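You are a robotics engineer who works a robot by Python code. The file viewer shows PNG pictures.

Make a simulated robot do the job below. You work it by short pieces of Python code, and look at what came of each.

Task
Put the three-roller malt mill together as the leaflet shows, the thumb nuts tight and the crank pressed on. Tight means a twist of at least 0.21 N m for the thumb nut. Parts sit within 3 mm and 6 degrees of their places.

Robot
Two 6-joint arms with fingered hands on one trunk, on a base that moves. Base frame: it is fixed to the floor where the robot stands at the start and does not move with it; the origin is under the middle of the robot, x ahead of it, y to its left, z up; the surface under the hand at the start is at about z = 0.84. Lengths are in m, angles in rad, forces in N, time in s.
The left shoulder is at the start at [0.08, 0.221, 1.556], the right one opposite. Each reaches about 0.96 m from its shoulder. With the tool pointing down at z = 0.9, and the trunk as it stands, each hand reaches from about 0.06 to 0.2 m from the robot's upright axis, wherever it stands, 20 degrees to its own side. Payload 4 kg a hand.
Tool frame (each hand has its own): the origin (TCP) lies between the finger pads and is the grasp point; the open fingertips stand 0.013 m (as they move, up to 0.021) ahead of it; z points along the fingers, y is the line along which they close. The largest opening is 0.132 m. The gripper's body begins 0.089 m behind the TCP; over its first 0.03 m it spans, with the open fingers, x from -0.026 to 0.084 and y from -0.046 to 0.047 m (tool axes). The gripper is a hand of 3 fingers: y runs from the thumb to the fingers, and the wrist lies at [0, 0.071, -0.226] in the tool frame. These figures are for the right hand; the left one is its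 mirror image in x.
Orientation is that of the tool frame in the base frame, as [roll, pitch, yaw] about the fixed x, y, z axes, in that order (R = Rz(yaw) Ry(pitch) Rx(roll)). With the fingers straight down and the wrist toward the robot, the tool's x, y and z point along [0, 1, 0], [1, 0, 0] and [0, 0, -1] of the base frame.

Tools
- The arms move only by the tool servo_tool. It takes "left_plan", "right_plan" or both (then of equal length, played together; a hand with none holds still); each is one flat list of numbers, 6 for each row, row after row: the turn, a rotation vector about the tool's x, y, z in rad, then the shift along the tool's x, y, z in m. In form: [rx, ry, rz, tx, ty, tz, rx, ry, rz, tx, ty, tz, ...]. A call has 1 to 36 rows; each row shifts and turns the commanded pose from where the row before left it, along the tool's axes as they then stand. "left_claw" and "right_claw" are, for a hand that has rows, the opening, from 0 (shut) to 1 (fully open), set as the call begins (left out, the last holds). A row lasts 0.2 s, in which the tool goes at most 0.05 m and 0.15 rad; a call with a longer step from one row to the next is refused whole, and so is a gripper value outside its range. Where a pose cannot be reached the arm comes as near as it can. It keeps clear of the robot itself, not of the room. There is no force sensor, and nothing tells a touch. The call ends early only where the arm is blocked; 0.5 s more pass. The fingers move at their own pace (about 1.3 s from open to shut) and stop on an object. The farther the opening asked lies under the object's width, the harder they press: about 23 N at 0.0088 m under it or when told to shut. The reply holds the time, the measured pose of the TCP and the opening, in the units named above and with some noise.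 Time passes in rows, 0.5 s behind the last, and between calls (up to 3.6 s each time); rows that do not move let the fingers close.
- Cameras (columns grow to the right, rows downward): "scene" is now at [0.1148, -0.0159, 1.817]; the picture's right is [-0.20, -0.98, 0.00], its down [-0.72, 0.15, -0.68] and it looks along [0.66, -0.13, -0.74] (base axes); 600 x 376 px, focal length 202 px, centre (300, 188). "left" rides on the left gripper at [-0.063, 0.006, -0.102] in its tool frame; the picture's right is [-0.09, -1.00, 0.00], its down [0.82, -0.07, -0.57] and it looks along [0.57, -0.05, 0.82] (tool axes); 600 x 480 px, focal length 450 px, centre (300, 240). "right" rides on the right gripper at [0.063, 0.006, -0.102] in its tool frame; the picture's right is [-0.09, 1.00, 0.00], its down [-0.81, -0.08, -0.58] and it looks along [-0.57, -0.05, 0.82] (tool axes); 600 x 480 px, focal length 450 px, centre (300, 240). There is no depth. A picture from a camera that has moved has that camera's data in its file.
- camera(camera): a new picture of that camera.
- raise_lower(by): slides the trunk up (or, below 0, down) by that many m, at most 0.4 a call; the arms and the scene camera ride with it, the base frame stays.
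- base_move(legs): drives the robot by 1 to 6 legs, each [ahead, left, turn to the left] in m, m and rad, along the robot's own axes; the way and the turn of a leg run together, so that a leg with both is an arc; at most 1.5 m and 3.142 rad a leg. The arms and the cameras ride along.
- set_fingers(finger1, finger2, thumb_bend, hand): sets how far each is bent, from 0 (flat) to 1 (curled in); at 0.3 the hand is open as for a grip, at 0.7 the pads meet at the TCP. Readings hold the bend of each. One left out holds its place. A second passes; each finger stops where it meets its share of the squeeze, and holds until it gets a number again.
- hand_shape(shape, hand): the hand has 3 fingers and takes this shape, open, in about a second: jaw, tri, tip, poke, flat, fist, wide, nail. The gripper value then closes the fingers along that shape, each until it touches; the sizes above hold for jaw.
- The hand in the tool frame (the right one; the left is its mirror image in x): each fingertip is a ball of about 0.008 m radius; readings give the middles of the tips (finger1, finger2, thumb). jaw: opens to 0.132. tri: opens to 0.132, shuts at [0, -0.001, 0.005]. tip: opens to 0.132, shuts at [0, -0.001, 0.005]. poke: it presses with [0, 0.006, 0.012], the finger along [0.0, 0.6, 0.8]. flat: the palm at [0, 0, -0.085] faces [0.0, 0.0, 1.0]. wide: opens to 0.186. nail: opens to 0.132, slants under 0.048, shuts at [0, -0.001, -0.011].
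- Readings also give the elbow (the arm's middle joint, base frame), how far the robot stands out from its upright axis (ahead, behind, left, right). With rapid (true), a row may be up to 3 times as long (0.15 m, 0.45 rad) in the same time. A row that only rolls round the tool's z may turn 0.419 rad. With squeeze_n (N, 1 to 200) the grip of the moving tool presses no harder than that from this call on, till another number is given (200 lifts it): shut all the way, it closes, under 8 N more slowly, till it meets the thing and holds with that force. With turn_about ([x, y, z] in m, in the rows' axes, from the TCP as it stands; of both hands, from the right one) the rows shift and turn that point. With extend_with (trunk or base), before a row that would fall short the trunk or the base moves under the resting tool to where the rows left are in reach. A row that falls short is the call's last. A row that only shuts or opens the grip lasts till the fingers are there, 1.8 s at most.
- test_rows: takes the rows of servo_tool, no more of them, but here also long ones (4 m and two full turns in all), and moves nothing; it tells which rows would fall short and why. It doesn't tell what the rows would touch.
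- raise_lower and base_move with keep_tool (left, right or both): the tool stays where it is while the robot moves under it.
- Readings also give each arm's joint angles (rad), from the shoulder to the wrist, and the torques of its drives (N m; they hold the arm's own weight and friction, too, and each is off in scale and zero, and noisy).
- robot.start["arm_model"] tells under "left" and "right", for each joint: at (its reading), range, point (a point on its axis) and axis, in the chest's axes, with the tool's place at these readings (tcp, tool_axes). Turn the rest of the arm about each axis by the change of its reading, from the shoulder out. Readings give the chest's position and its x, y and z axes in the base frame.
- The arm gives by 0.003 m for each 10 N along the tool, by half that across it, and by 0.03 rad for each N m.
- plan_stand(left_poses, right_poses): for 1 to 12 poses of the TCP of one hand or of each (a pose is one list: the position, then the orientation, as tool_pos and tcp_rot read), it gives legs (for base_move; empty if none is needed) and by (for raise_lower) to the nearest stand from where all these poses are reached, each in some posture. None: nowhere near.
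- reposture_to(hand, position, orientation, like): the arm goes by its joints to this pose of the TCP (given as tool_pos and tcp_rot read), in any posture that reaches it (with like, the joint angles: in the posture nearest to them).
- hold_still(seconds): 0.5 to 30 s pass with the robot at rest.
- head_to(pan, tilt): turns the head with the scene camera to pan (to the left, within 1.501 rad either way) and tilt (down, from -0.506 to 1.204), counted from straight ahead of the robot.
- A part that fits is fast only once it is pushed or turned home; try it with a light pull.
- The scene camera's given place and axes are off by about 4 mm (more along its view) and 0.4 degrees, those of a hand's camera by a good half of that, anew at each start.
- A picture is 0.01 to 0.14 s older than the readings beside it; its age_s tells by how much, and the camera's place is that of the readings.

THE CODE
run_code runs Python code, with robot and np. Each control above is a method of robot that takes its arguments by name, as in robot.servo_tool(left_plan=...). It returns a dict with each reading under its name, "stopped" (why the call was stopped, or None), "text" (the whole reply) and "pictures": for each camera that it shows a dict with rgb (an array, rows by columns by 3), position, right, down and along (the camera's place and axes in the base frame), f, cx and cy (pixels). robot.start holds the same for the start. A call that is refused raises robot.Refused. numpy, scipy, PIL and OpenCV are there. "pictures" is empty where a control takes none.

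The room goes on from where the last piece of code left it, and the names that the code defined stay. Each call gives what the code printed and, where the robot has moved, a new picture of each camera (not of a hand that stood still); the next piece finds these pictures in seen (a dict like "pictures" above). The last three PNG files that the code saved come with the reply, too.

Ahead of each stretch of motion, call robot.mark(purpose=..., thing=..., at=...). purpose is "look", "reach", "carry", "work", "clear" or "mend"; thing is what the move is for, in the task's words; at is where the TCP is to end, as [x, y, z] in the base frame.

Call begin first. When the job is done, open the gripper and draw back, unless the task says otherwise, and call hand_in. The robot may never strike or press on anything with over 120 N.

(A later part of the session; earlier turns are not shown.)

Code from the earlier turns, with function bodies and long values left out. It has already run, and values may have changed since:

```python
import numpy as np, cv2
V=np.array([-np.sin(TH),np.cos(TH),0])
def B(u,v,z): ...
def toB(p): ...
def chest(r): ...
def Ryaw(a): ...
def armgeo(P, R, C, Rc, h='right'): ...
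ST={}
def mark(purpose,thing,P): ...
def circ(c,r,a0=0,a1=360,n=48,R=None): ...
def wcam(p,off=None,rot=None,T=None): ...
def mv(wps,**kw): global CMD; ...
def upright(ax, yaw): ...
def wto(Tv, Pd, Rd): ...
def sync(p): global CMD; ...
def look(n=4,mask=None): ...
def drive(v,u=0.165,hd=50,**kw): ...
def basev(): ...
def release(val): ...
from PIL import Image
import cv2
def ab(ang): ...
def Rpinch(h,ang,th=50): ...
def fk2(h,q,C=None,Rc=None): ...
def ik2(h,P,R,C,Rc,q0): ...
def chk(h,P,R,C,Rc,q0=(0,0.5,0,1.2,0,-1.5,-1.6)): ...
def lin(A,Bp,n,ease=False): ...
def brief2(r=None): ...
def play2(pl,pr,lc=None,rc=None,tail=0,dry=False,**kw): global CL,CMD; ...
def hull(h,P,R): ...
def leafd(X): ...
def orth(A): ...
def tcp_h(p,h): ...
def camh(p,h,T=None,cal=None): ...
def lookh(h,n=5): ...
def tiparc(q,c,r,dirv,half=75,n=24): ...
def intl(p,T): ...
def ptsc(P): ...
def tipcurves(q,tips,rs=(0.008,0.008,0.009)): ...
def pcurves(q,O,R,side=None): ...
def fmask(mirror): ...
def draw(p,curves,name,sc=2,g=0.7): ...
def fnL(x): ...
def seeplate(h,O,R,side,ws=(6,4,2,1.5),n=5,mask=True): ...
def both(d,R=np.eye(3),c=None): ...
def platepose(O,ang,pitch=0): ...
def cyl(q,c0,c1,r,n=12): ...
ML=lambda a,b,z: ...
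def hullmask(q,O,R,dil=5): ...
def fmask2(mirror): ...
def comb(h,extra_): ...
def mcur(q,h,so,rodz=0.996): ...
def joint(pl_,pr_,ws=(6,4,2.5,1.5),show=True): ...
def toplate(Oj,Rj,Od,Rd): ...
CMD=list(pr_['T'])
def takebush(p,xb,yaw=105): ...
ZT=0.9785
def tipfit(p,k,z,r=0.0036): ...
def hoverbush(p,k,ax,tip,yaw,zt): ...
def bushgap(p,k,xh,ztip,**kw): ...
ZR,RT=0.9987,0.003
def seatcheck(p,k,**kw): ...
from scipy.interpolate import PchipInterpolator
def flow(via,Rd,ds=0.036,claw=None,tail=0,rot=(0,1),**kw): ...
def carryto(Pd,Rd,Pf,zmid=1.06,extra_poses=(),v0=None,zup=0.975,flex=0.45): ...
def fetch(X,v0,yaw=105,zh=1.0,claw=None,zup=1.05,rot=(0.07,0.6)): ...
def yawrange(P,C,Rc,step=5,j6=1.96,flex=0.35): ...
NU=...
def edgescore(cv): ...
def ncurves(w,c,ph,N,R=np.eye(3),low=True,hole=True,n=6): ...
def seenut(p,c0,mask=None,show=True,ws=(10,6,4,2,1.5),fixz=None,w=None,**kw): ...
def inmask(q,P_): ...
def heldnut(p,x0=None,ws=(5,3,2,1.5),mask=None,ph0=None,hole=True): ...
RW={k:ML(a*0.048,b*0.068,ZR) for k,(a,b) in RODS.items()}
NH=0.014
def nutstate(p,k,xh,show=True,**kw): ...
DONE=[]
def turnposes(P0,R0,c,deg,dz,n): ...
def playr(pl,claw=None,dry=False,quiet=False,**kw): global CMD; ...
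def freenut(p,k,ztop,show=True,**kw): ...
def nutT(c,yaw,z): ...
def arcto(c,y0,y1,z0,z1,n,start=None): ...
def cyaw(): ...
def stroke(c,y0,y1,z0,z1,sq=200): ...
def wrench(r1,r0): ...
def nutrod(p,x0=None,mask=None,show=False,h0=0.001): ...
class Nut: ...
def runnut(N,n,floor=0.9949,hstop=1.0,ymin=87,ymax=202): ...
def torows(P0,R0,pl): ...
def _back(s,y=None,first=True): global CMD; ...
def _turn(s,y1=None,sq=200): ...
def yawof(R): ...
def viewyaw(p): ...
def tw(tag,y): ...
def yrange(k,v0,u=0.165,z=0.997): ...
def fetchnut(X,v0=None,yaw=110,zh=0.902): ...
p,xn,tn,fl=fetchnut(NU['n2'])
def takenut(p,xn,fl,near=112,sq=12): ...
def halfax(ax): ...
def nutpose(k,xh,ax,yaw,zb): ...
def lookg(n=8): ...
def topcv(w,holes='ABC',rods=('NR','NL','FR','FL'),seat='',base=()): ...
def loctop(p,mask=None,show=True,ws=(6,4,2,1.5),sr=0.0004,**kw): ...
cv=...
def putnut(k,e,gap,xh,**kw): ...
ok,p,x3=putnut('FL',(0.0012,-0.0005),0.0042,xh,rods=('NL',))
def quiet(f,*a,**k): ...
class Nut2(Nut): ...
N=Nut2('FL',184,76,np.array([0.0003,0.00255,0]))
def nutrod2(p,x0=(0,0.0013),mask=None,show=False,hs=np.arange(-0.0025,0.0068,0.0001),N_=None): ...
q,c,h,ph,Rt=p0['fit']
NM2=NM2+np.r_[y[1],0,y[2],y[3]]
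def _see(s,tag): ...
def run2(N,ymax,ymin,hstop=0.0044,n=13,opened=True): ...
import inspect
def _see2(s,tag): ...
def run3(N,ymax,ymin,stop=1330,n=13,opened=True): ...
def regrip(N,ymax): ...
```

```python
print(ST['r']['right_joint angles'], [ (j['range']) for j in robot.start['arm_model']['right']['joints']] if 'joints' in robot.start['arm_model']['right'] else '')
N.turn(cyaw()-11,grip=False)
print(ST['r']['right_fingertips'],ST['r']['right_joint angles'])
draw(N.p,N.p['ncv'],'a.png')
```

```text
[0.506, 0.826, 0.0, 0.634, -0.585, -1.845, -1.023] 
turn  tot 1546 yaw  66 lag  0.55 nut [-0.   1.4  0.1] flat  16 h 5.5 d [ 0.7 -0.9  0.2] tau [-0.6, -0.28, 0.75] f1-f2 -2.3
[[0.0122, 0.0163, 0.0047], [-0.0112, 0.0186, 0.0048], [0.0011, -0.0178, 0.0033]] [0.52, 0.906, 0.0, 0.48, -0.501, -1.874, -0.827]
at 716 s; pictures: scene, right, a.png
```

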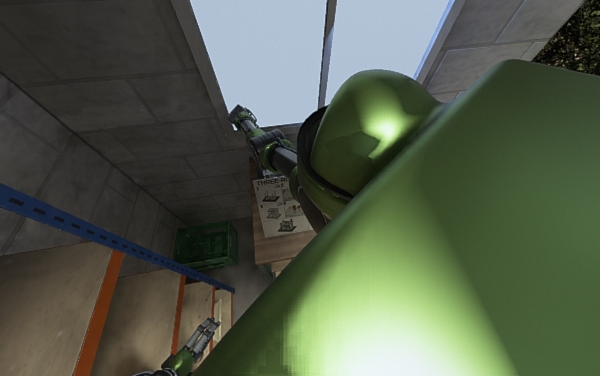

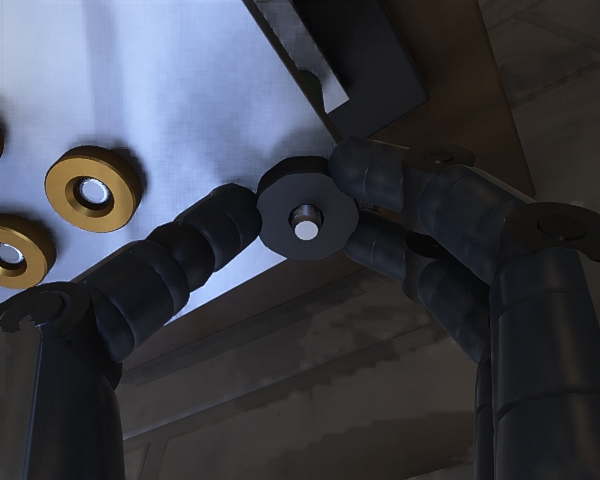

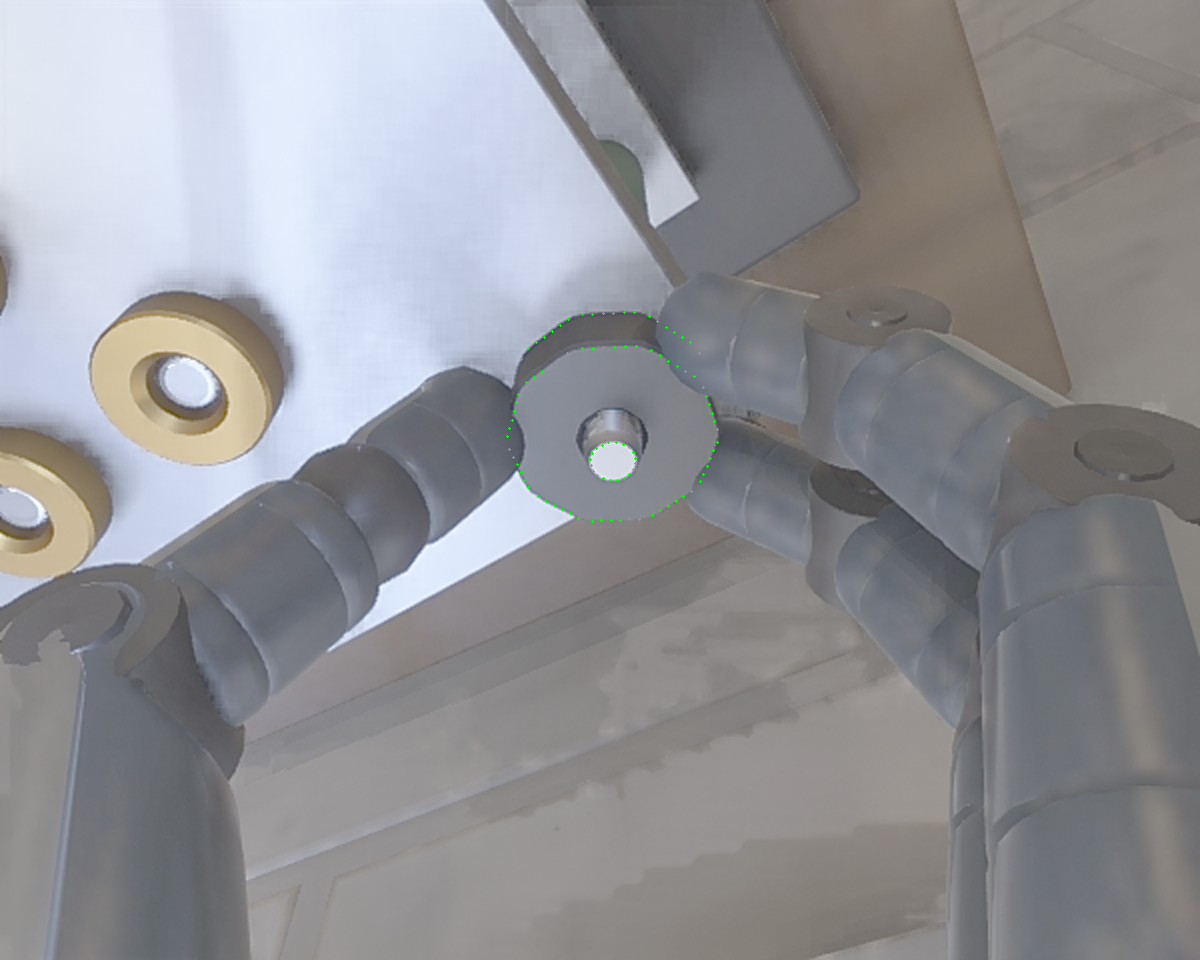

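```python
N.turn(cyaw()-5,grip=False)
r1=ST['r']; mark('clear','thumb nut',CMD[0]); release(0.28); wrench(r1,ST['r']); N.see('open')
draw(N.p,N.p['ncv'],'a.png')
print(NU)
```

```text
turn  tot 1551 yaw  60 lag  0.61 nut [-0.3  1.5  0.1] flat  18 h 5.5 d [ 1.3 -1.   0.2] tau [-0.41, -0.39, 0.72] f1-f2 -2.2
t 717.9 stopped None TCP [0.9633 0.292  0.9939] yaw 60.3 z [-0.002   0.0005] w 0.0381 | base [0.1634 0.2103] hd 50.2 zc 1.5227
  q [0.527, 0.956, 0.0, 0.382, -0.449, -1.874, -0.723] tau [-1.8, 18.22, -1.23, 6.11, -0.19, -0.63, 0.25]
hand pushes with N (bench) [ 2.1937 -0.8502  0.0628] torque [ 0.0404  0.0204 -0.372 ] sd z 0.10
open  tot 1551 yaw  60 lag -0.13 nut [ 0.7  1.9 -0.1] flat -17 h 5.2 d [ 0.3 -0.6 -0.4] tau [-0.19, -0.63, 0.25] f1-f2 0.2
{'n1': array([ 0.6724, -0.6141,  0.8695]), 'n2': array([ 0.6701, -0.7101,  0.8695]), 'n3': array([ 0.573 , -0.7053,  0.8695]), 'n4': array([ 0.7964, -0.6084,  0.8695])}
at 718 s; pictures: scene, right, a.png
```

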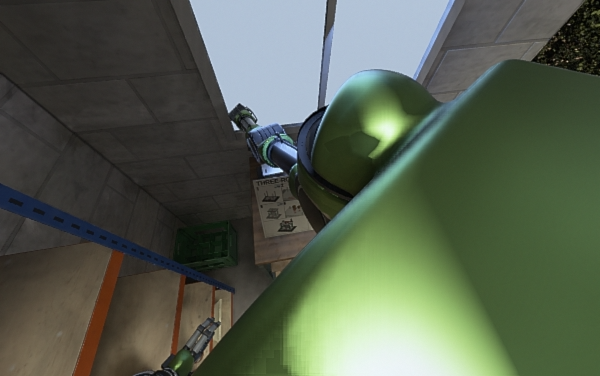

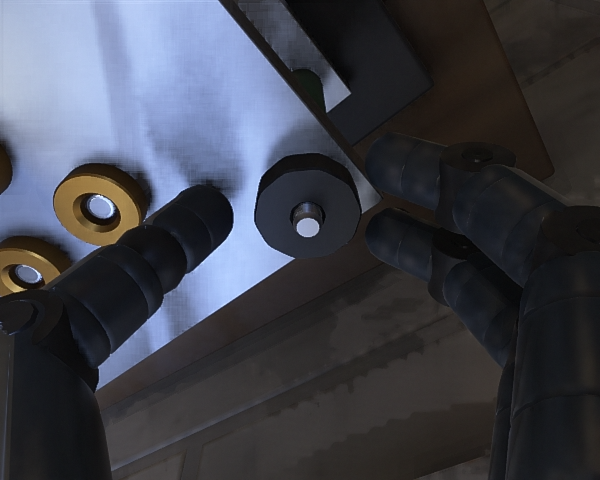

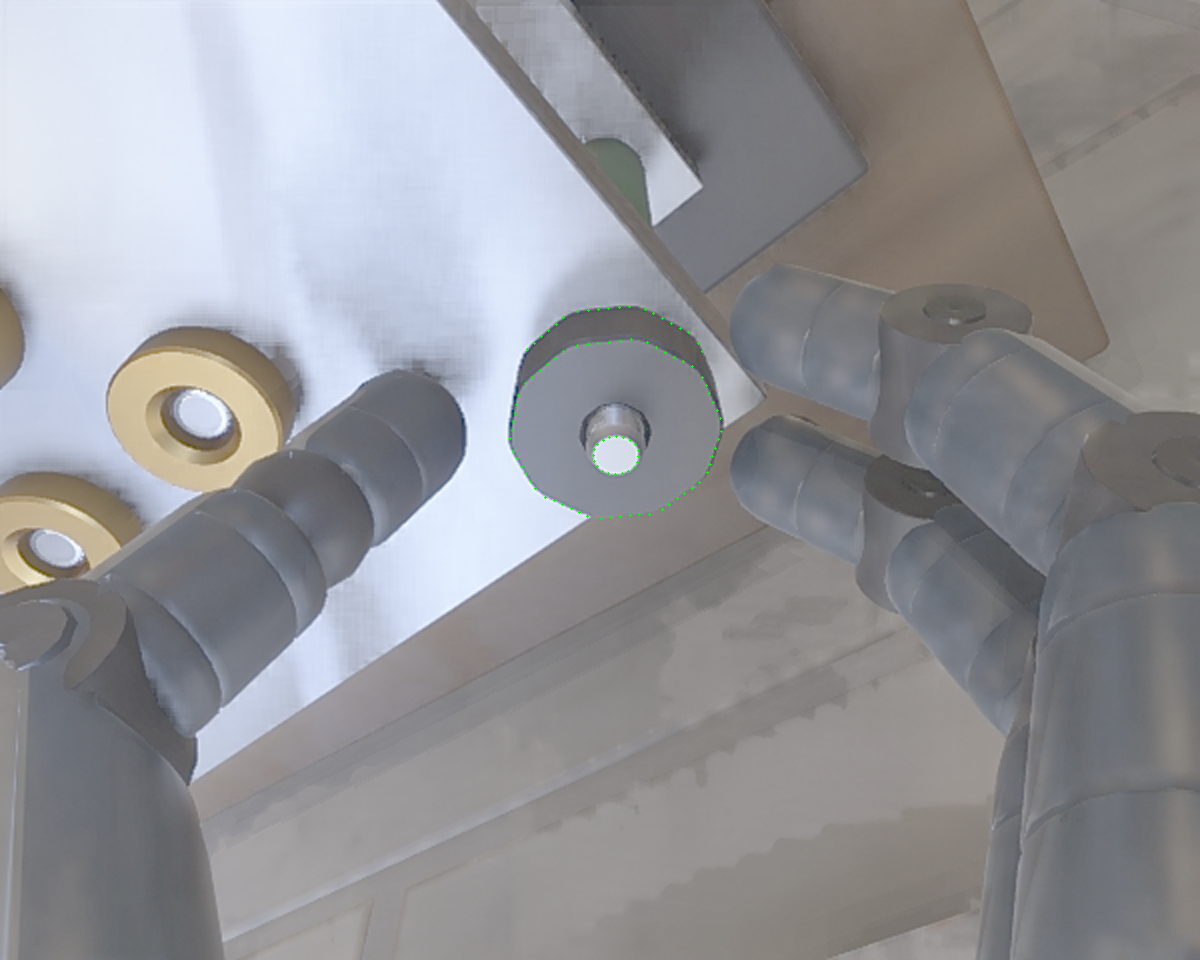

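```python
DONE.append('FL'); sync(look())
p,xn,tn,fl=fetchnut(NU['n4'],v0=-0.075,yaw=100); pN4=p
print(toB(xn),tn,fl)
```

```text
NOT MOVED; leaflet clearance 0.113 right hand would fall short: row 2, 3, 4, 5, 6, 7, 8, 9, 10, 11, 12, 13, 14 (row 2: joint 5 at its end (1 is at the shoulder); short by 0.015 m and 0.035 rad; another posture of the arm reaches the last pose; with extend_with the robot looks for a place from which the rows are in reach)
right fingertips at the last pose, as now bent (base frame): [[0.855, -0.303, 0.984], [0.879, -0.305, 0.985], [0.863, -0.358, 0.986]]
Traceback (most recent call last):
  File "code194", line 2, in <module>
    p,xn,tn,fl=fetchnut(NU['n4'],v0=-0.075,yaw=100); pN4=p
               ~~~~~~~~^^^^^^^^^^^^^^^^^^^^^^^^^^^^
  File "code174", line 9, in fetchnut
    flow(via+[[bx[0],bx[1],0.99]],Ryaw(yaw),claw=0.35,rot=(0.08,0.7)); p=drive(v0)
    ~~~~^^^^^^^^^^^^^^^^^^^^^^^^^^^^^^^^^^^^^^^^^^^^^^^^^^^^^^^^^^^^^
  File "code137", line 7, in flow
    r=mv(wp,claw=claw,tail=tail,**kw); assert r is not None and r['stopped'] is None; return r
                                              ^^^^^^^^^^^^^^^^^^^^^^^^^^^^^^^^^^^^^^
AssertionError
at 718 s; pictures: scene
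```

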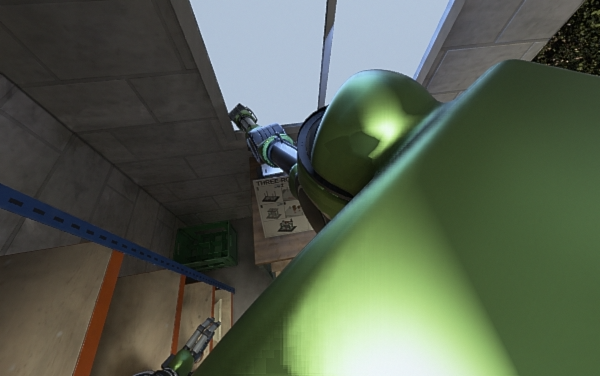

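```python
def flowp(via,yaws,ds=0.036,tilts=None):
    # via in bench axes, yaw per via point
    via=np.array(via,float); yaws=np.array(yaws,float); d=np.maximum(np.linalg.norm(np.diff(via,axis=0),axis=1)/ds,np.radians(np.abs(np.diff(yaws)))/0.115); s=np.r_[0,np.cumsum(d)]
    cs=PchipInterpolator(s/s[-1],np.c_[via,yaws]); n=int(np.ceil(s[-1]))+1; t=np.arange(1,n+1)/n; t=0.75*t+0.25*(0.5-0.5*np.cos(np.pi*t))
    return [(B(*cs(k)[:3]),Ryaw(cs(k)[3]),0.05) for k in t]
b0=toB(CMD[0]); X=NU['n4']; v0=-0.075; bx=toB(X)-[0,v0-basev(),0]
wp=flowp([b0,[b0[0],b0[1],1.003],[b0[0]-0.002,b0[1]-0.004,1.03],[0.935,0.21,1.048],[0.915,0.03,1.035],[bx[0],bx[1],0.99]],[cyaw(),74,90,100,100,100])
C,Rc=chest(ST['r'])
print(np.round(armgeo(*CMD,C,Rc),3))
for P,R,_ in wp: print(toB(P),round(yawof(R)),np.round(armgeo(P,R,C,Rc),3))
print(robot.test_rows(right_plan=torows(*CMD,[(P,R) for P,R,_ in wp]))['text'])
```

```text
Traceback (most recent call last):
  File "code196", line 9, in <module>
    print(np.round(armgeo(*CMD,C,Rc),3))
          ~~~~~~~~^^^^^^^^^^^^^^^^^^^^^
TypeError: unsupported operand type(s) for *: 'NoneType' and 'float'
at 718 s; pictures: none, as the robot has not moved
```

```python
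for P,R,_ in wp:
    g=armgeo(P,R,C,Rc); print(toB(P),round(yawof(R)),None if g is None else np.round(g,3))
print(robot.test_rows(right_plan=torows(*CMD,[(P,R) for P,R,_ in wp]))['text'])
```

```text
[0.9635 0.2931 0.9962] 65 [0.215 0.198 1.769 0.717]
[0.9635 0.2931 0.9996] 70 [0.329 0.187 1.786 0.711]
[0.9635 0.2931 1.0046] 76 [0.431 0.179 1.79  0.704]
[0.9631 0.2922 1.0142] 82 [0.55  0.172 1.793 0.694]
[0.9621 0.2903 1.026 ] 88 [0.664 0.167 1.791 0.681]
[0.9577 0.28   1.0357] 93 [0.794 0.16  1.787 0.665]
[0.9439 0.2423 1.0449] 98 [1.005 0.147 1.781 0.632]
[0.9336 0.2024 1.048 ] 100 [1.13  0.141 1.765 0.609]
[0.9275 0.1662 1.047 ] 100 [1.194 0.137 1.744 0.596]
[0.9222 0.1292 1.0448] 100 [1.24  0.134 1.712 0.587]
[0.9181 0.0924 1.0417] 100 [1.267 0.131 1.672 0.581]
[0.9156 0.0565 1.0381] 100 [1.274 0.129 1.627 0.58 ]
[0.915  0.0224 1.034 ] 100 [1.263 0.127 1.578 0.582]
[ 0.915  -0.0099  1.0277] 100 [1.236 0.125 1.524 0.588]
[ 0.9152 -0.0404  1.0193] 100 [1.196 0.122 1.465 0.596]
[ 0.9156 -0.0688  1.0097] 100 [1.145 0.118 1.406 0.606]
[ 0.9162 -0.095   0.9997] 100 [1.086 0.115 1.346 0.617]
[ 0.917  -0.1191  0.99  ] 100 [1.022 0.112 1.288 0.629]
every row is in reach
right fingertips at the last pose, as now bent (base frame): [[0.855, -0.303, 0.985], [0.879, -0.305, 0.985], [0.863, -0.358, 0.986]]
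at 718 s; pictures: scene
```

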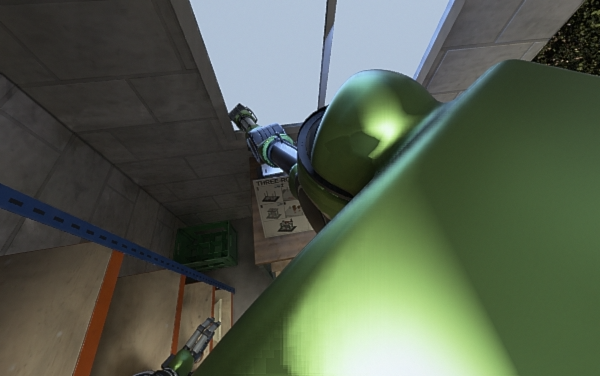

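```python
mark('reach','thumb nut',X)
r=mv(wp,claw=0.3,tail=0); assert r is not None and r['stopped'] is None
p=drive(v0); pN4a=p
xn,tn,fl=seenut(p,X,show=True,fixz=0.870,ws=(12,8,4,2,1.5)); print(toB(xn),fl)
```

```text
rows 18 leaflet clearance 0.113 min flex 0.43
t 722.1 stopped None TCP [ 0.9192 -0.1196  0.9889] yaw 100.1 z [0.004  0.0003] w 0.0409 | base [0.1634 0.2081] hd 50.2 zc 1.5225
  q [1.208, 0.48, 0.0, 1.229, -0.611, -1.36, -2.054] tau [-1.19, 14.09, -1.54, 7.02, -0.45, 0.11, 0.22]
t 724.9 stopped None TCP [ 0.923  -0.4077  0.9886] yaw 100.0 z [ 0.0042 -0.0009] w 0.0409 | base [ 0.168  -0.0772] hd 50.1 zc 1.5242
  q [1.208, 0.478, 0.0, 1.227, -0.613, -1.358, -2.053] tau [-1.92, 14.86, -0.95, 6.81, -0.46, 0.14, 0.3]
edgefit n 104 med|r| 0.29 p90 0.65 sd(mm) [0.04 0.05]
nut [ 0.9155 -0.4042  0.87  ] flat at bench 24 contrast 35.8/25.8 in tool mm [  6.6682   4.6685 118.9643]
[ 0.9155 -0.4042  0.87  ] 23.579099744600512
at 725 s; pictures: scene, right, left, a.png
```

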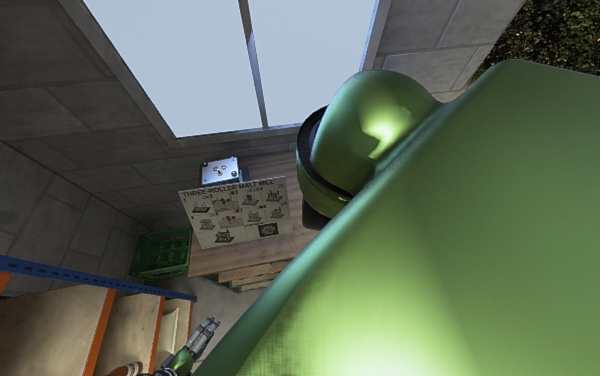

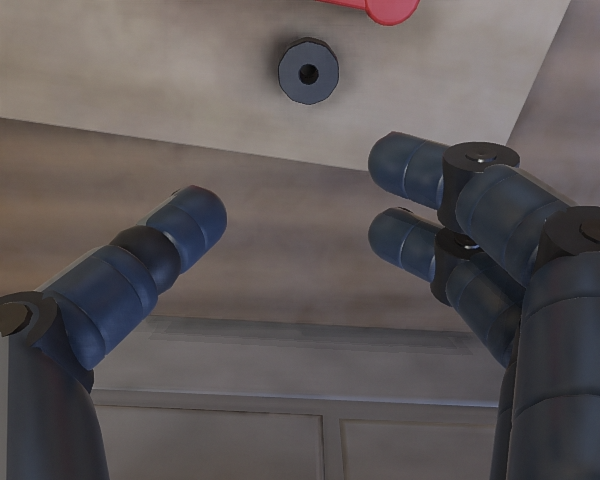

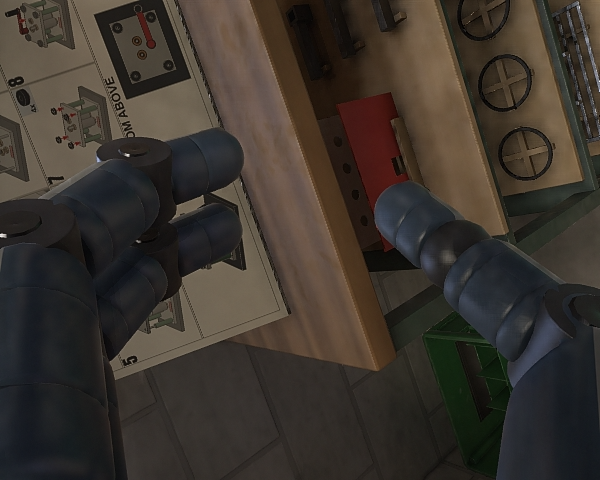

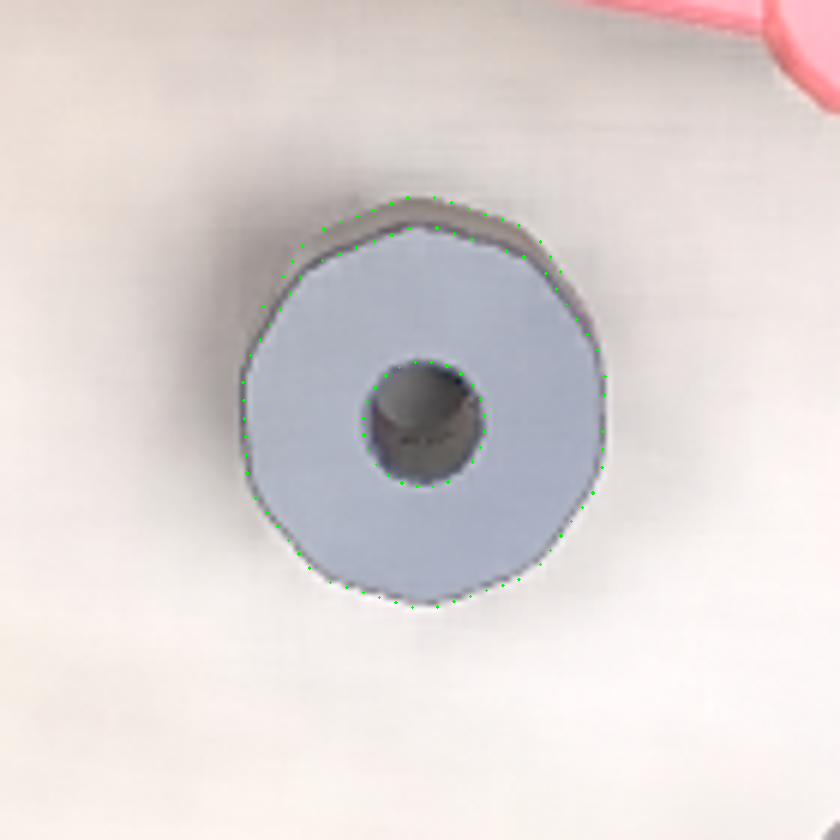

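```python
p,xh,ax,ph=takenut(p,xn,fl,near=98); pN4b=p
print(xh,ax)
```

```text
rows 7 leaflet clearance 0.199 min flex 0.76
t 726.4 stopped None TCP [ 0.9162 -0.4052  0.871 ] yaw 95.7 z [ 0.0013 -0.0025] w 0.0409 | base [ 0.1671 -0.0779] hd 50.0 zc 1.5223
  q [1.204, 0.557, 0.0, 0.749, -0.721, -1.093, -1.726] tau [-1.27, 14.59, -1.35, 6.91, -0.38, -0.12, 0.22]
edgefit n 104 med|r| 0.27 p90 0.70 sd(mm) [0.09 0.03 0.17]
nut [ 0.9163 -0.404   0.8693] flat at bench 25 contrast 25.9/14.2 in tool mm [0.1739 1.5195 1.3039]
t 727.9 stopped None TCP [ 0.9162 -0.4053  0.8708] yaw 95.7 z [-0.0007 -0.0027] w 0.0238 | base [ 0.1673 -0.0781] hd 50.0 zc 1.5223
  q [1.204, 0.557, 0.0, 0.749, -0.721, -1.093, -1.726] tau [-1.87, 15.05, -1.45, 6.82, -0.44, -0.09, 0.21]
  tips [[0.0125, 0.0188, 0.0048], [-0.0125, 0.0188, 0.0047], [-0.0004, -0.0185, 0.0031]] [0.64, 0.64, 0.63]
t 729.2 stopped None TCP [ 0.9148 -0.406   0.892 ] yaw 95.7 z [-0.0007 -0.0027] w 0.0238 | base [ 0.1671 -0.078 ] hd 50.0 zc 1.5223
  q [1.204, 0.518, 0.0, 0.876, -0.693, -1.161, -1.791] tau [-1.57, 14.33, -1.66, 6.89, -0.29, -0.16, 0.22]
[[0.0125, 0.0188, 0.0048], [-0.0125, 0.0188, 0.0047], [-0.0004, -0.0185, 0.0031]]
edgefit n 89 med|r| 0.28 p90 0.80 sd(mm) [0.1  0.04 0.18 0.09 0.1 ]
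held nut top mm [-0.1259  1.63    0.6311] tilt deg [0.0192 0.6134] flat off 4 contrast 30.4/16.1
[-0.0001  0.0016  0.0006  0.0002 -0.    ] [ 0.0003  0.0107 -0.9999]
at 729 s; pictures: scene, right
```

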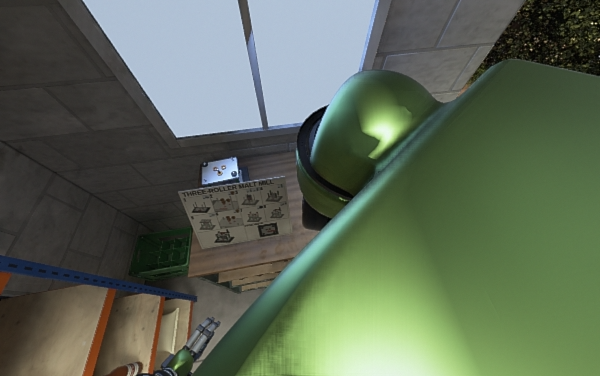

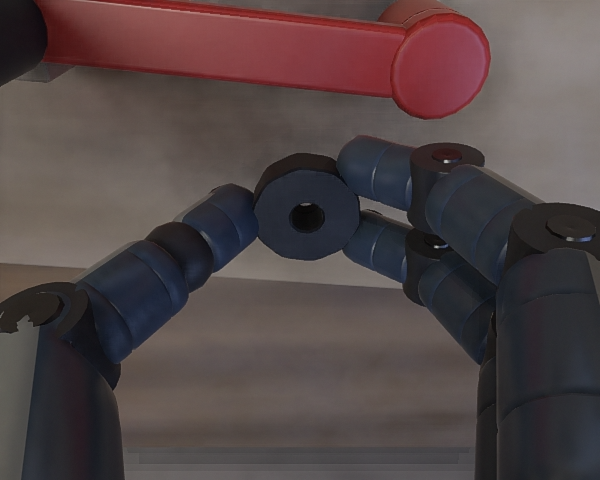

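```python
pCr1=lookg(6)
k='FR'; yh=180; Pd,Rd=nutpose(k,xh,ax,yh,ZR+0.036)
C,Rc=chest(ST['r']); C2=C+V*(0.13-basev())
for y in (180,120,66): 
    P_,R_=nutpose(k,xh,ax,y,ZR-0.018); print(y,np.round(armgeo(P_,R_,C2,Rc),3))
chk('right',Pd,Rd,C2,Rc,q0=(0.8,0.3,0,1.5,-0.5,-1.5,-2.8))
mark('carry','thumb nut',Pd)
p=carryto(Pd,Rd,Pd,v0=0.13,zmid=1.055)
p=lookg(); xh,ax,ph,bt=nutstate(p,k,xh)
```

```text
180 [1.121 0.11  0.983 0.611]
120 [0.876 0.126 1.419 0.653]
66 [0.39  0.181 1.794 0.707]
   right [0.9779 0.1584 1.0493] q [ 0.6647  0.4517  0.      1.4438 -0.1443 -1.2169 -2.9317] err 0.0000 leaf 0.134 elbow [0.5794 0.0889 1.2018] wrist [0.9083 0.1585 1.2753]
rows 16 leaflet clearance 0.135 min flex 0.99
t 732.8 stopped None TCP [ 0.979  -0.0499  1.0498] yaw 179.9 z [-0.0006 -0.002 ] w 0.0232 | base [ 0.1676 -0.0776] hd 50.0 zc 1.5216
  q [0.672, 0.442, 0.0, 1.468, -0.14, -1.225, -2.941] tau [-1.74, 13.79, -1.61, 7.55, 0.11, 0.41, 0.18]
t 735.0 stopped None TCP [0.9759 0.1565 1.0495] yaw 179.8 z [-0.0006 -0.004 ] w 0.0232 | base [0.1641 0.1329] hd 50.0 zc 1.5224
  q [0.672, 0.442, 0.0, 1.466, -0.14, -1.223, -2.939] tau [-1.09, 13.6, -1.38, 7.1, 0.06, 0.25, 0.14]
edgefit n 91 med|r| 0.22 p90 0.55 sd(mm) [0.1  0.03 0.17 0.13 0.  ]
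held nut top mm [-0.6243  0.9687  1.4921] tilt deg [0.6992 1.1835] flat off 4 contrast 39.1/18.0
edgefit n 96 med|r| 0.17 p90 0.32 sd(mm) [0.13 0.06 0.16 0.29 0.39 0.22]
locate d(mm,bench) [-2.0767 -0.0307  0.141 ] rot [-0.0001 -0.0003  0.0045]
nut bottom vs rod end [-3.4118 -0.6012 35.6481] above plate 55.8 axis [-1.1601 -0.4425] cmd-read [0. 0. 0.]
at 735 s; pictures: scene, right, left, a.png
```

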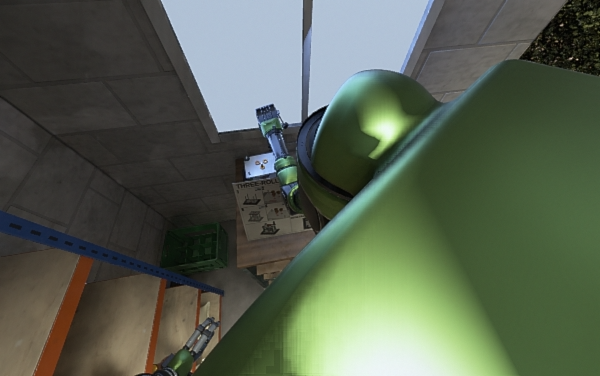

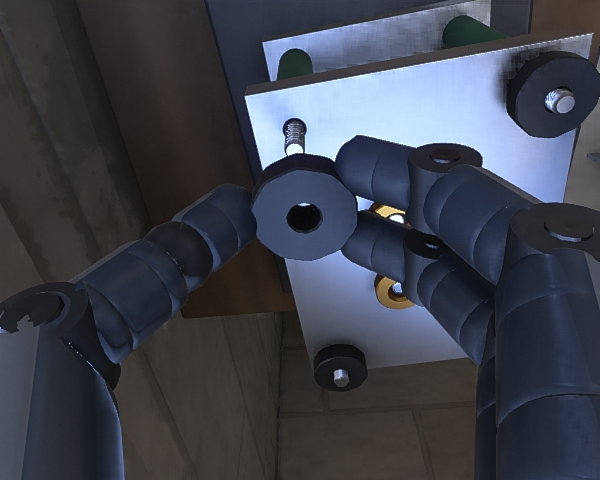

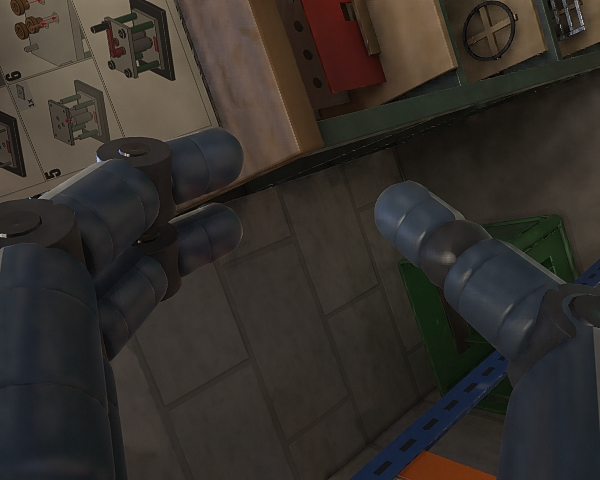

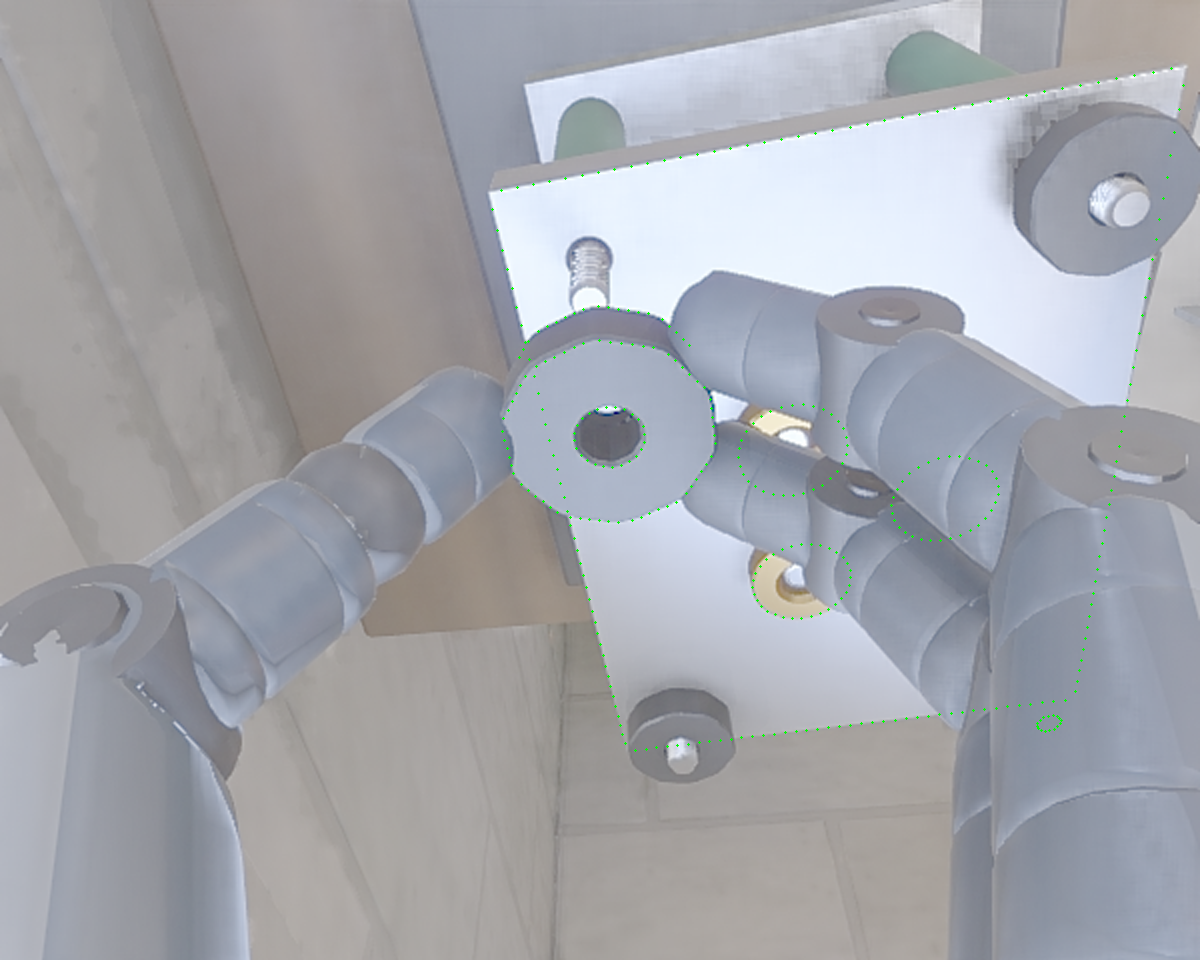

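```python
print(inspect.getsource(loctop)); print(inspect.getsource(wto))
q=wcam(p,p['Tv']) if 'T' in inspect.signature(wcam).parameters else None
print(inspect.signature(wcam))
cv=p['cv']; q=cv[0][0]
draw(p,[(q,circ(RW[k],RT,n=16)),(q,circ(np.r_[RW[k][:2],ZT],0.0046,n=20))],'b.png',sc=3)
Image.open('b.png').crop((700,250,1100,650)).resize((800,800)).save('b.png')
```

```text
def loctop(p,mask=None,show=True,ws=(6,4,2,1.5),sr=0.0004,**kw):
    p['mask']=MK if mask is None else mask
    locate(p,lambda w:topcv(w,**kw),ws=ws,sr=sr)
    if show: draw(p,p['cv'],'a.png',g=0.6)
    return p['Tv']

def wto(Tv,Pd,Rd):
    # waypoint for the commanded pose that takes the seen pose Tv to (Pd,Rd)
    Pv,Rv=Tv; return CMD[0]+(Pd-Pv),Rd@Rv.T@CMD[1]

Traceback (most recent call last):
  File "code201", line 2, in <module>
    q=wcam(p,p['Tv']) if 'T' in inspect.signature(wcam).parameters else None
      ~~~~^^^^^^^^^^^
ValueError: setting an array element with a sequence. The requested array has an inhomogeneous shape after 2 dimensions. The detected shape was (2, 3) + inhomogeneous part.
at 735 s; pictures: none, as the robot has not moved
```

```python
q=p['cv'][0][0]
draw(p,[(q,circ(RW[k],RT,n=16)),(q,circ(np.r_[RW[k][:2],ZT],0.0046,n=20))],'b.png',sc=3)
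Image.open('b.png').crop((700,250,1100,650)).resize((800,800)).save('b.png')
```

```text
at 735 s; pictures: b.png
```

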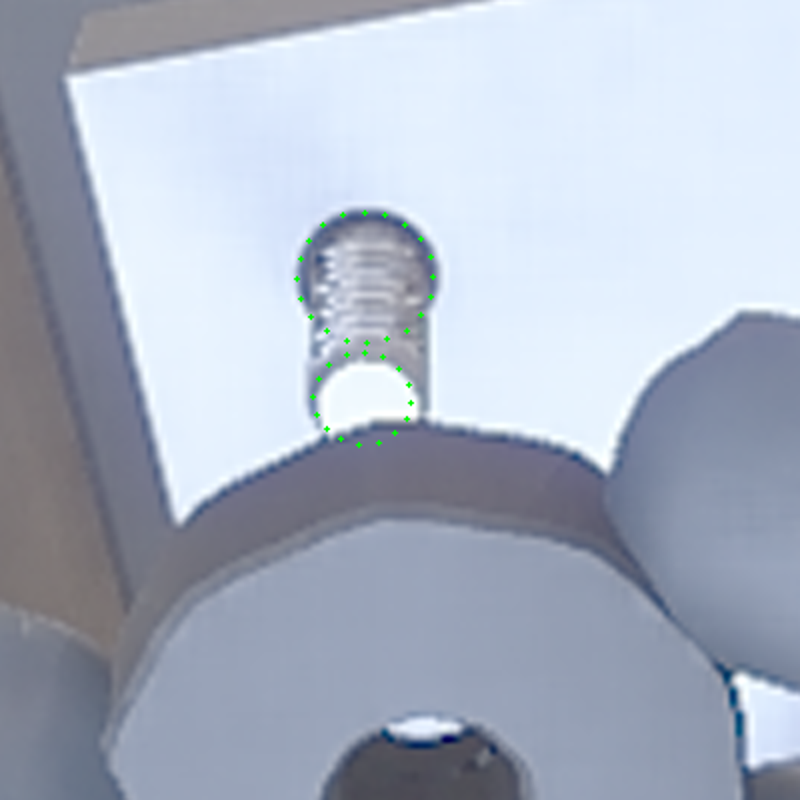

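```python
AIM=B(-0.00015,0.0004,0)
Rd=upright(halfax(ax),180); Pd=np.r_[RW[k][:2],ZR+0.004]+AIM-Rd@(xh[:3]-ax*NH)
P1,R1=wto(p['Tv'],Pd,Rd); mark('carry','thumb nut',P1)
mid=np.r_[P1[:2],P1[2]+0.4*(CMD[0][2]-P1[2])]
mv([(mid,R1),(P1,R1)],tail=3)
p=lookg(); xh,ax,ph,bt=nutstate(p,k,xh)
```

```text
rows 5 leaflet clearance 0.123 min flex 1.37
t 736.2 stopped None TCP [0.9781 0.1564 1.0177] yaw 179.9 z [-0.0126 -0.001 ] w 0.0232 | base [0.1646 0.1292] hd 50.0 zc 1.5228
  q [0.67, 0.442, 0.0, 1.374, -0.143, -1.141, -2.922] tau [-2.25, 14.25, -1.43, 7.1, -0.06, 0.38, 0.23]
edgefit n 94 med|r| 0.25 p90 0.57 sd(mm) [0.12 0.03 0.21 0.13 0.11]
held nut top mm [-0.4581  1.0128  1.2614] tilt deg [0.39   1.3898] flat off 3 contrast 46.7/19.6
edgefit n 98 med|r| 0.17 p90 0.57 sd(mm) [0.12 0.07 0.36 0.62 0.39 0.26]
locate d(mm,bench) [-1.6868  1.1272  0.6505] rot [-0.0011 -0.0005  0.0038]
nut bottom vs rod end [-0.8098 -0.5695  4.0906] above plate 24.3 axis [-0.7184 -0.1804] cmd-read [1.0045 1.9039 0.6546]
at 736 s; pictures: scene, right, a.png
```

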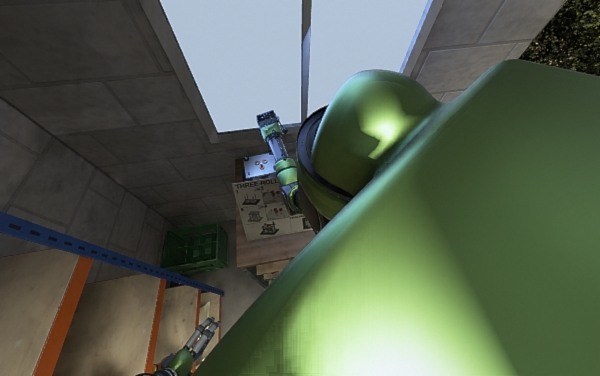

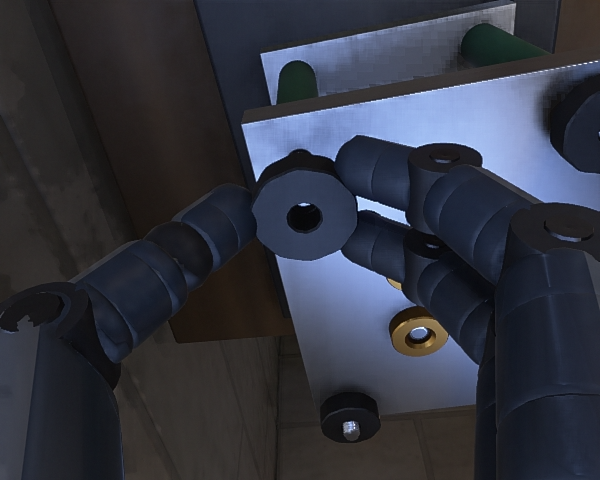

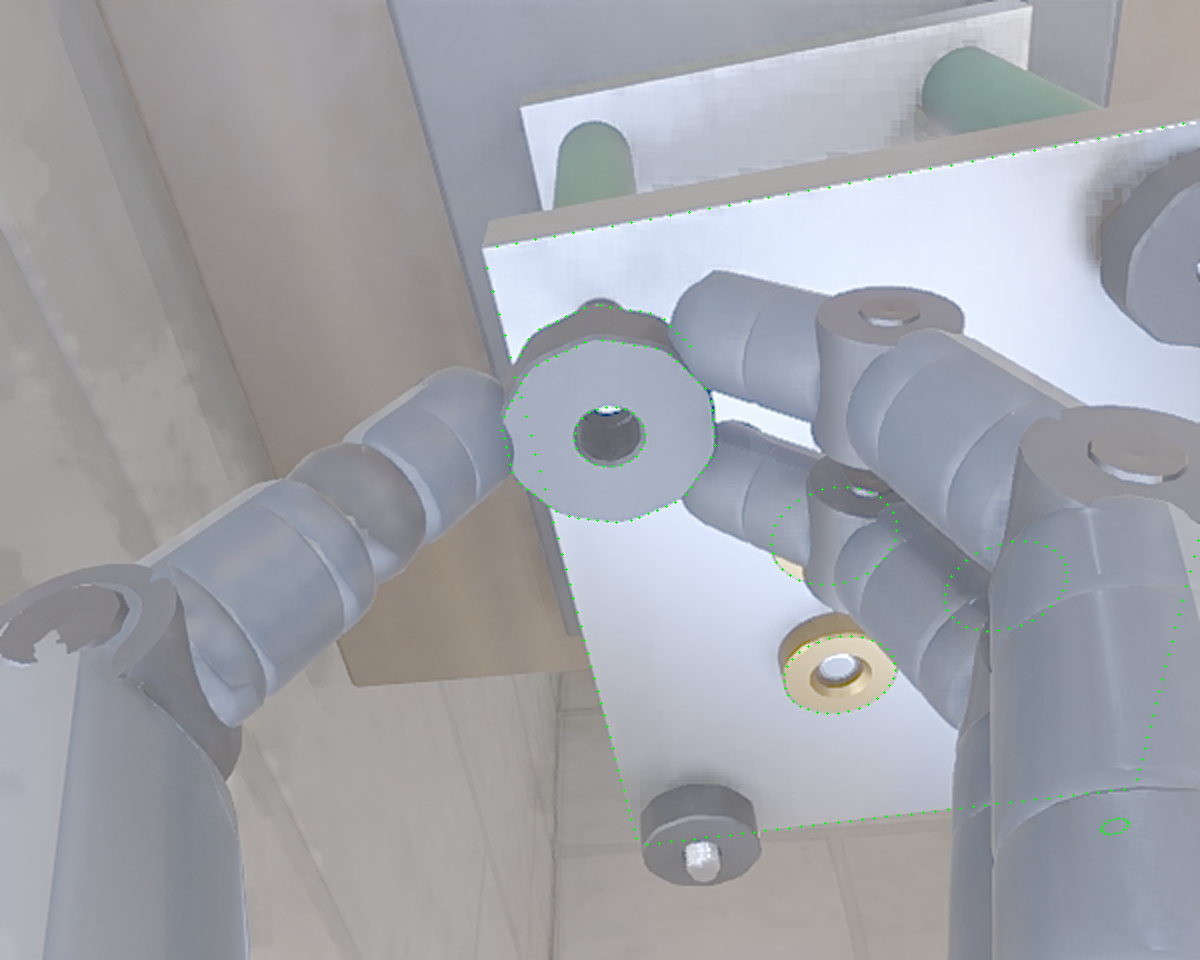

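```python
ok,p,x3=putnut(k,(0.00065,0.0009),0.0041,xh); print(ok,x3)
```

```text
edgefit n 93 med|r| 0.24 p90 0.52 sd(mm) [0.1  0.03 0.17 0.13 0.  ]
held nut top mm [-0.3076  0.9889  0.7849] tilt deg [1.7065 1.4691] flat off 3 contrast 46.6/20.9
edgefit n 98 med|r| 0.15 p90 0.59 sd(mm) [0.13 0.09 0.36 0.62 0.46 0.28]
locate d(mm,bench) [-2.3876  0.5232  0.8606] rot [-0.0011 -0.0009  0.0045]
nut bottom vs rod end [ 0.5428 -0.7433 -1.1602] above plate 19.0 axis [-1.0144 -1.5166] cmd-read [-0.2936  2.5527 -2.5056]
[-2.59, 12.18, -1.58, 5.81, 0.16, 0.28, 0.32]
NOT ON
False [-0.0003  0.001   0.0008  0.0005 -0.0006]
at 738 s; pictures: scene, right
```

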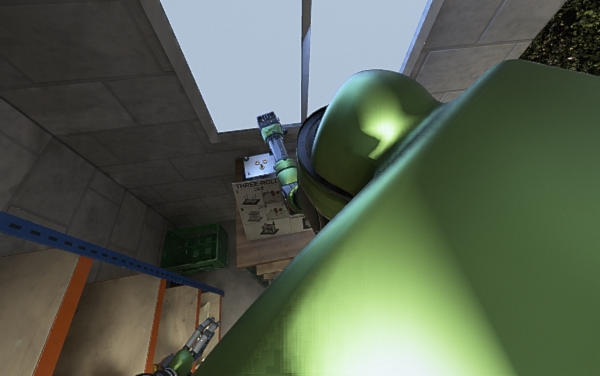

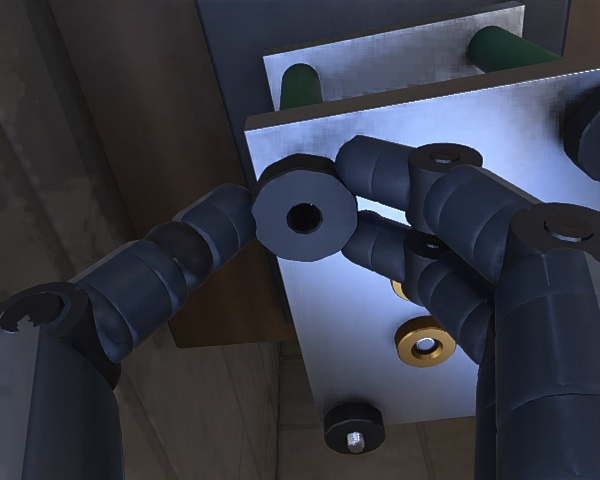

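```python
im=draw(p,p['cv']+p['hcv'],'a.png',g=0.45)
g=np.asarray(p['rgb'],float)[130:290,225:385]; g=255*(g/g.max())**0.4
Image.fromarray(cv2.resize(g.astype(np.uint8),None,fx=6,fy=6,interpolation=cv2.INTER_CUBIC)).save('b.png'); print(RT,NM2)
```

```text
0.003 [0.0147 0.0048 0.0094 0.0151]
at 738 s; pictures: a.png, b.png
```

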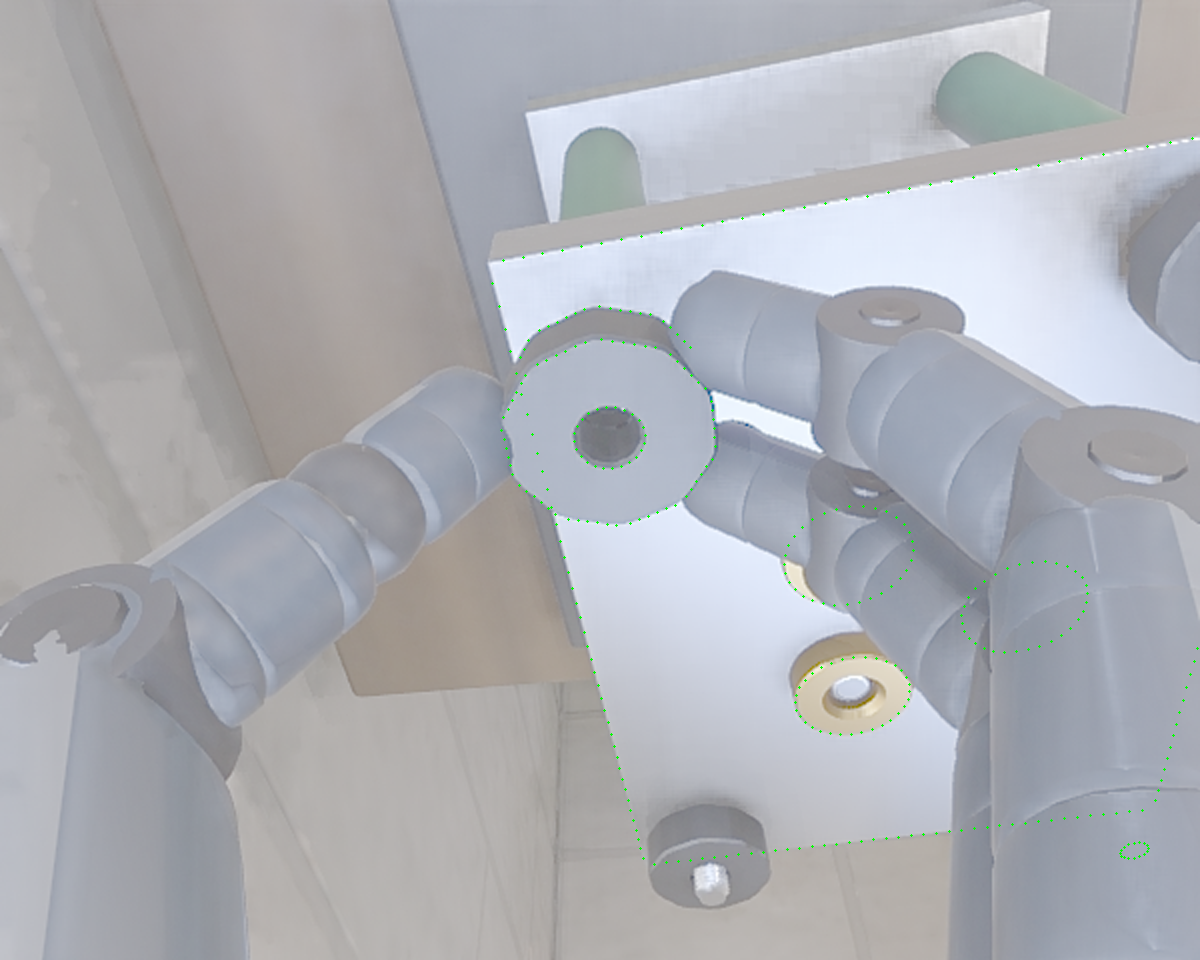

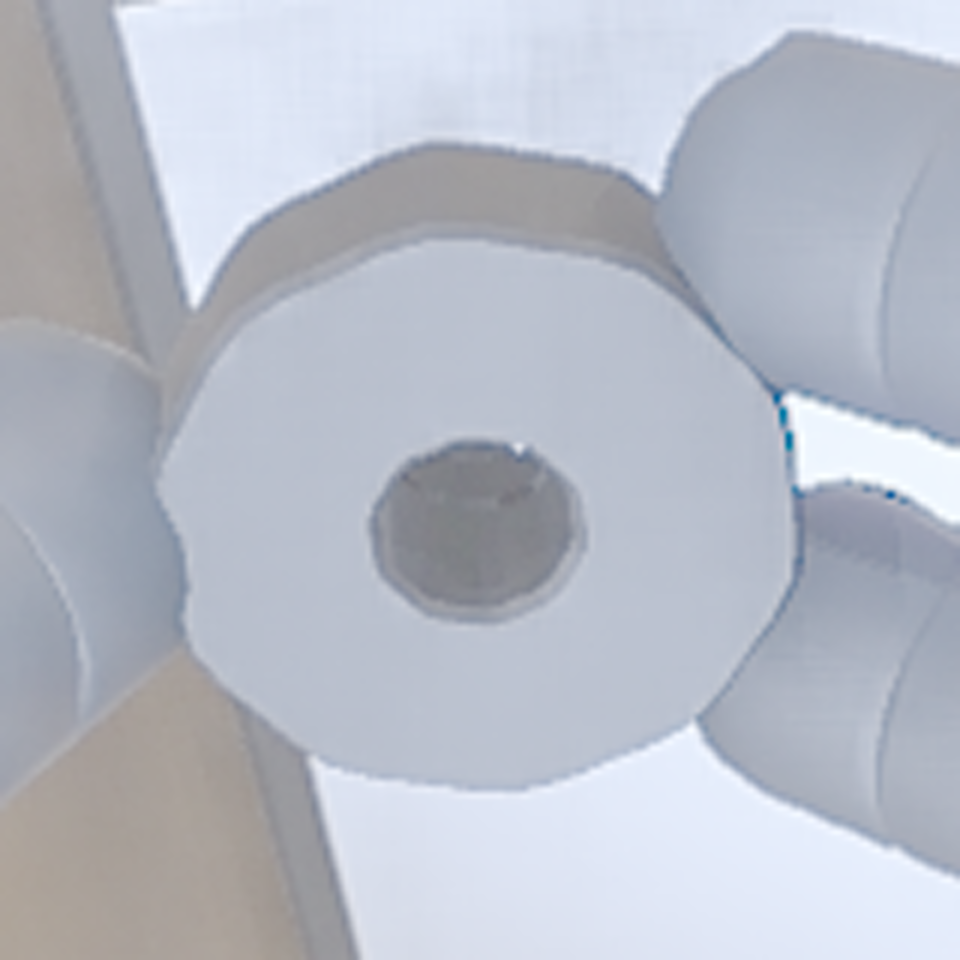

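```python
P0,R0=CMD; a=P0+[0,0,0.0035]; a2=a+B(-0.0004,0.0013,0); b=a2-[0,0,0.004]
mark('mend','thumb nut',b)
playr([(P0+[0,0,0.002],R0),(a,R0),(a2,R0),(a2,R0)]+lin((a2,R0),(b,R0),3),quiet=True); r=ST['r']
p=lookg(6); x2,ax2,ph2,bt=nutstate(p,k,x3,show=False); print(r['right_joint torques'])
g=np.asarray(p['rgb'],float)[130:290,225:385]; g=255*(g/g.max())**0.4
Image.fromarray(cv2.resize(g.astype(np.uint8),None,fx=5,fy=5,interpolation=cv2.INTER_CUBIC)).save('b.png')
```

```text
edgefit n 93 med|r| 0.23 p90 0.55 sd(mm) [0.1  0.03 0.17 0.13 0.  ]
held nut top mm [-0.3677  0.9627  1.0396] tilt deg [1.2501 1.479 ] flat off 2 contrast 46.6/21.7
edgefit n 97 med|r| 0.15 p90 0.59 sd(mm) [0.16 0.1  0.4  0.72 0.73 0.3 ]
locate d(mm,bench) [-2.1934  0.8633  0.8313] rot [-0.0014 -0.0019  0.0045]
nut bottom vs rod end [-0.2144  1.5451 -5.2912] above plate 14.9 axis [-0.9005 -1.0958] cmd-read [0.2515 1.8604 0.8405]
[-0.75, 13.2, -1.34, 7.08, -0.11, 0.43, 0.13]
at 740 s; pictures: scene, right, b.png
```

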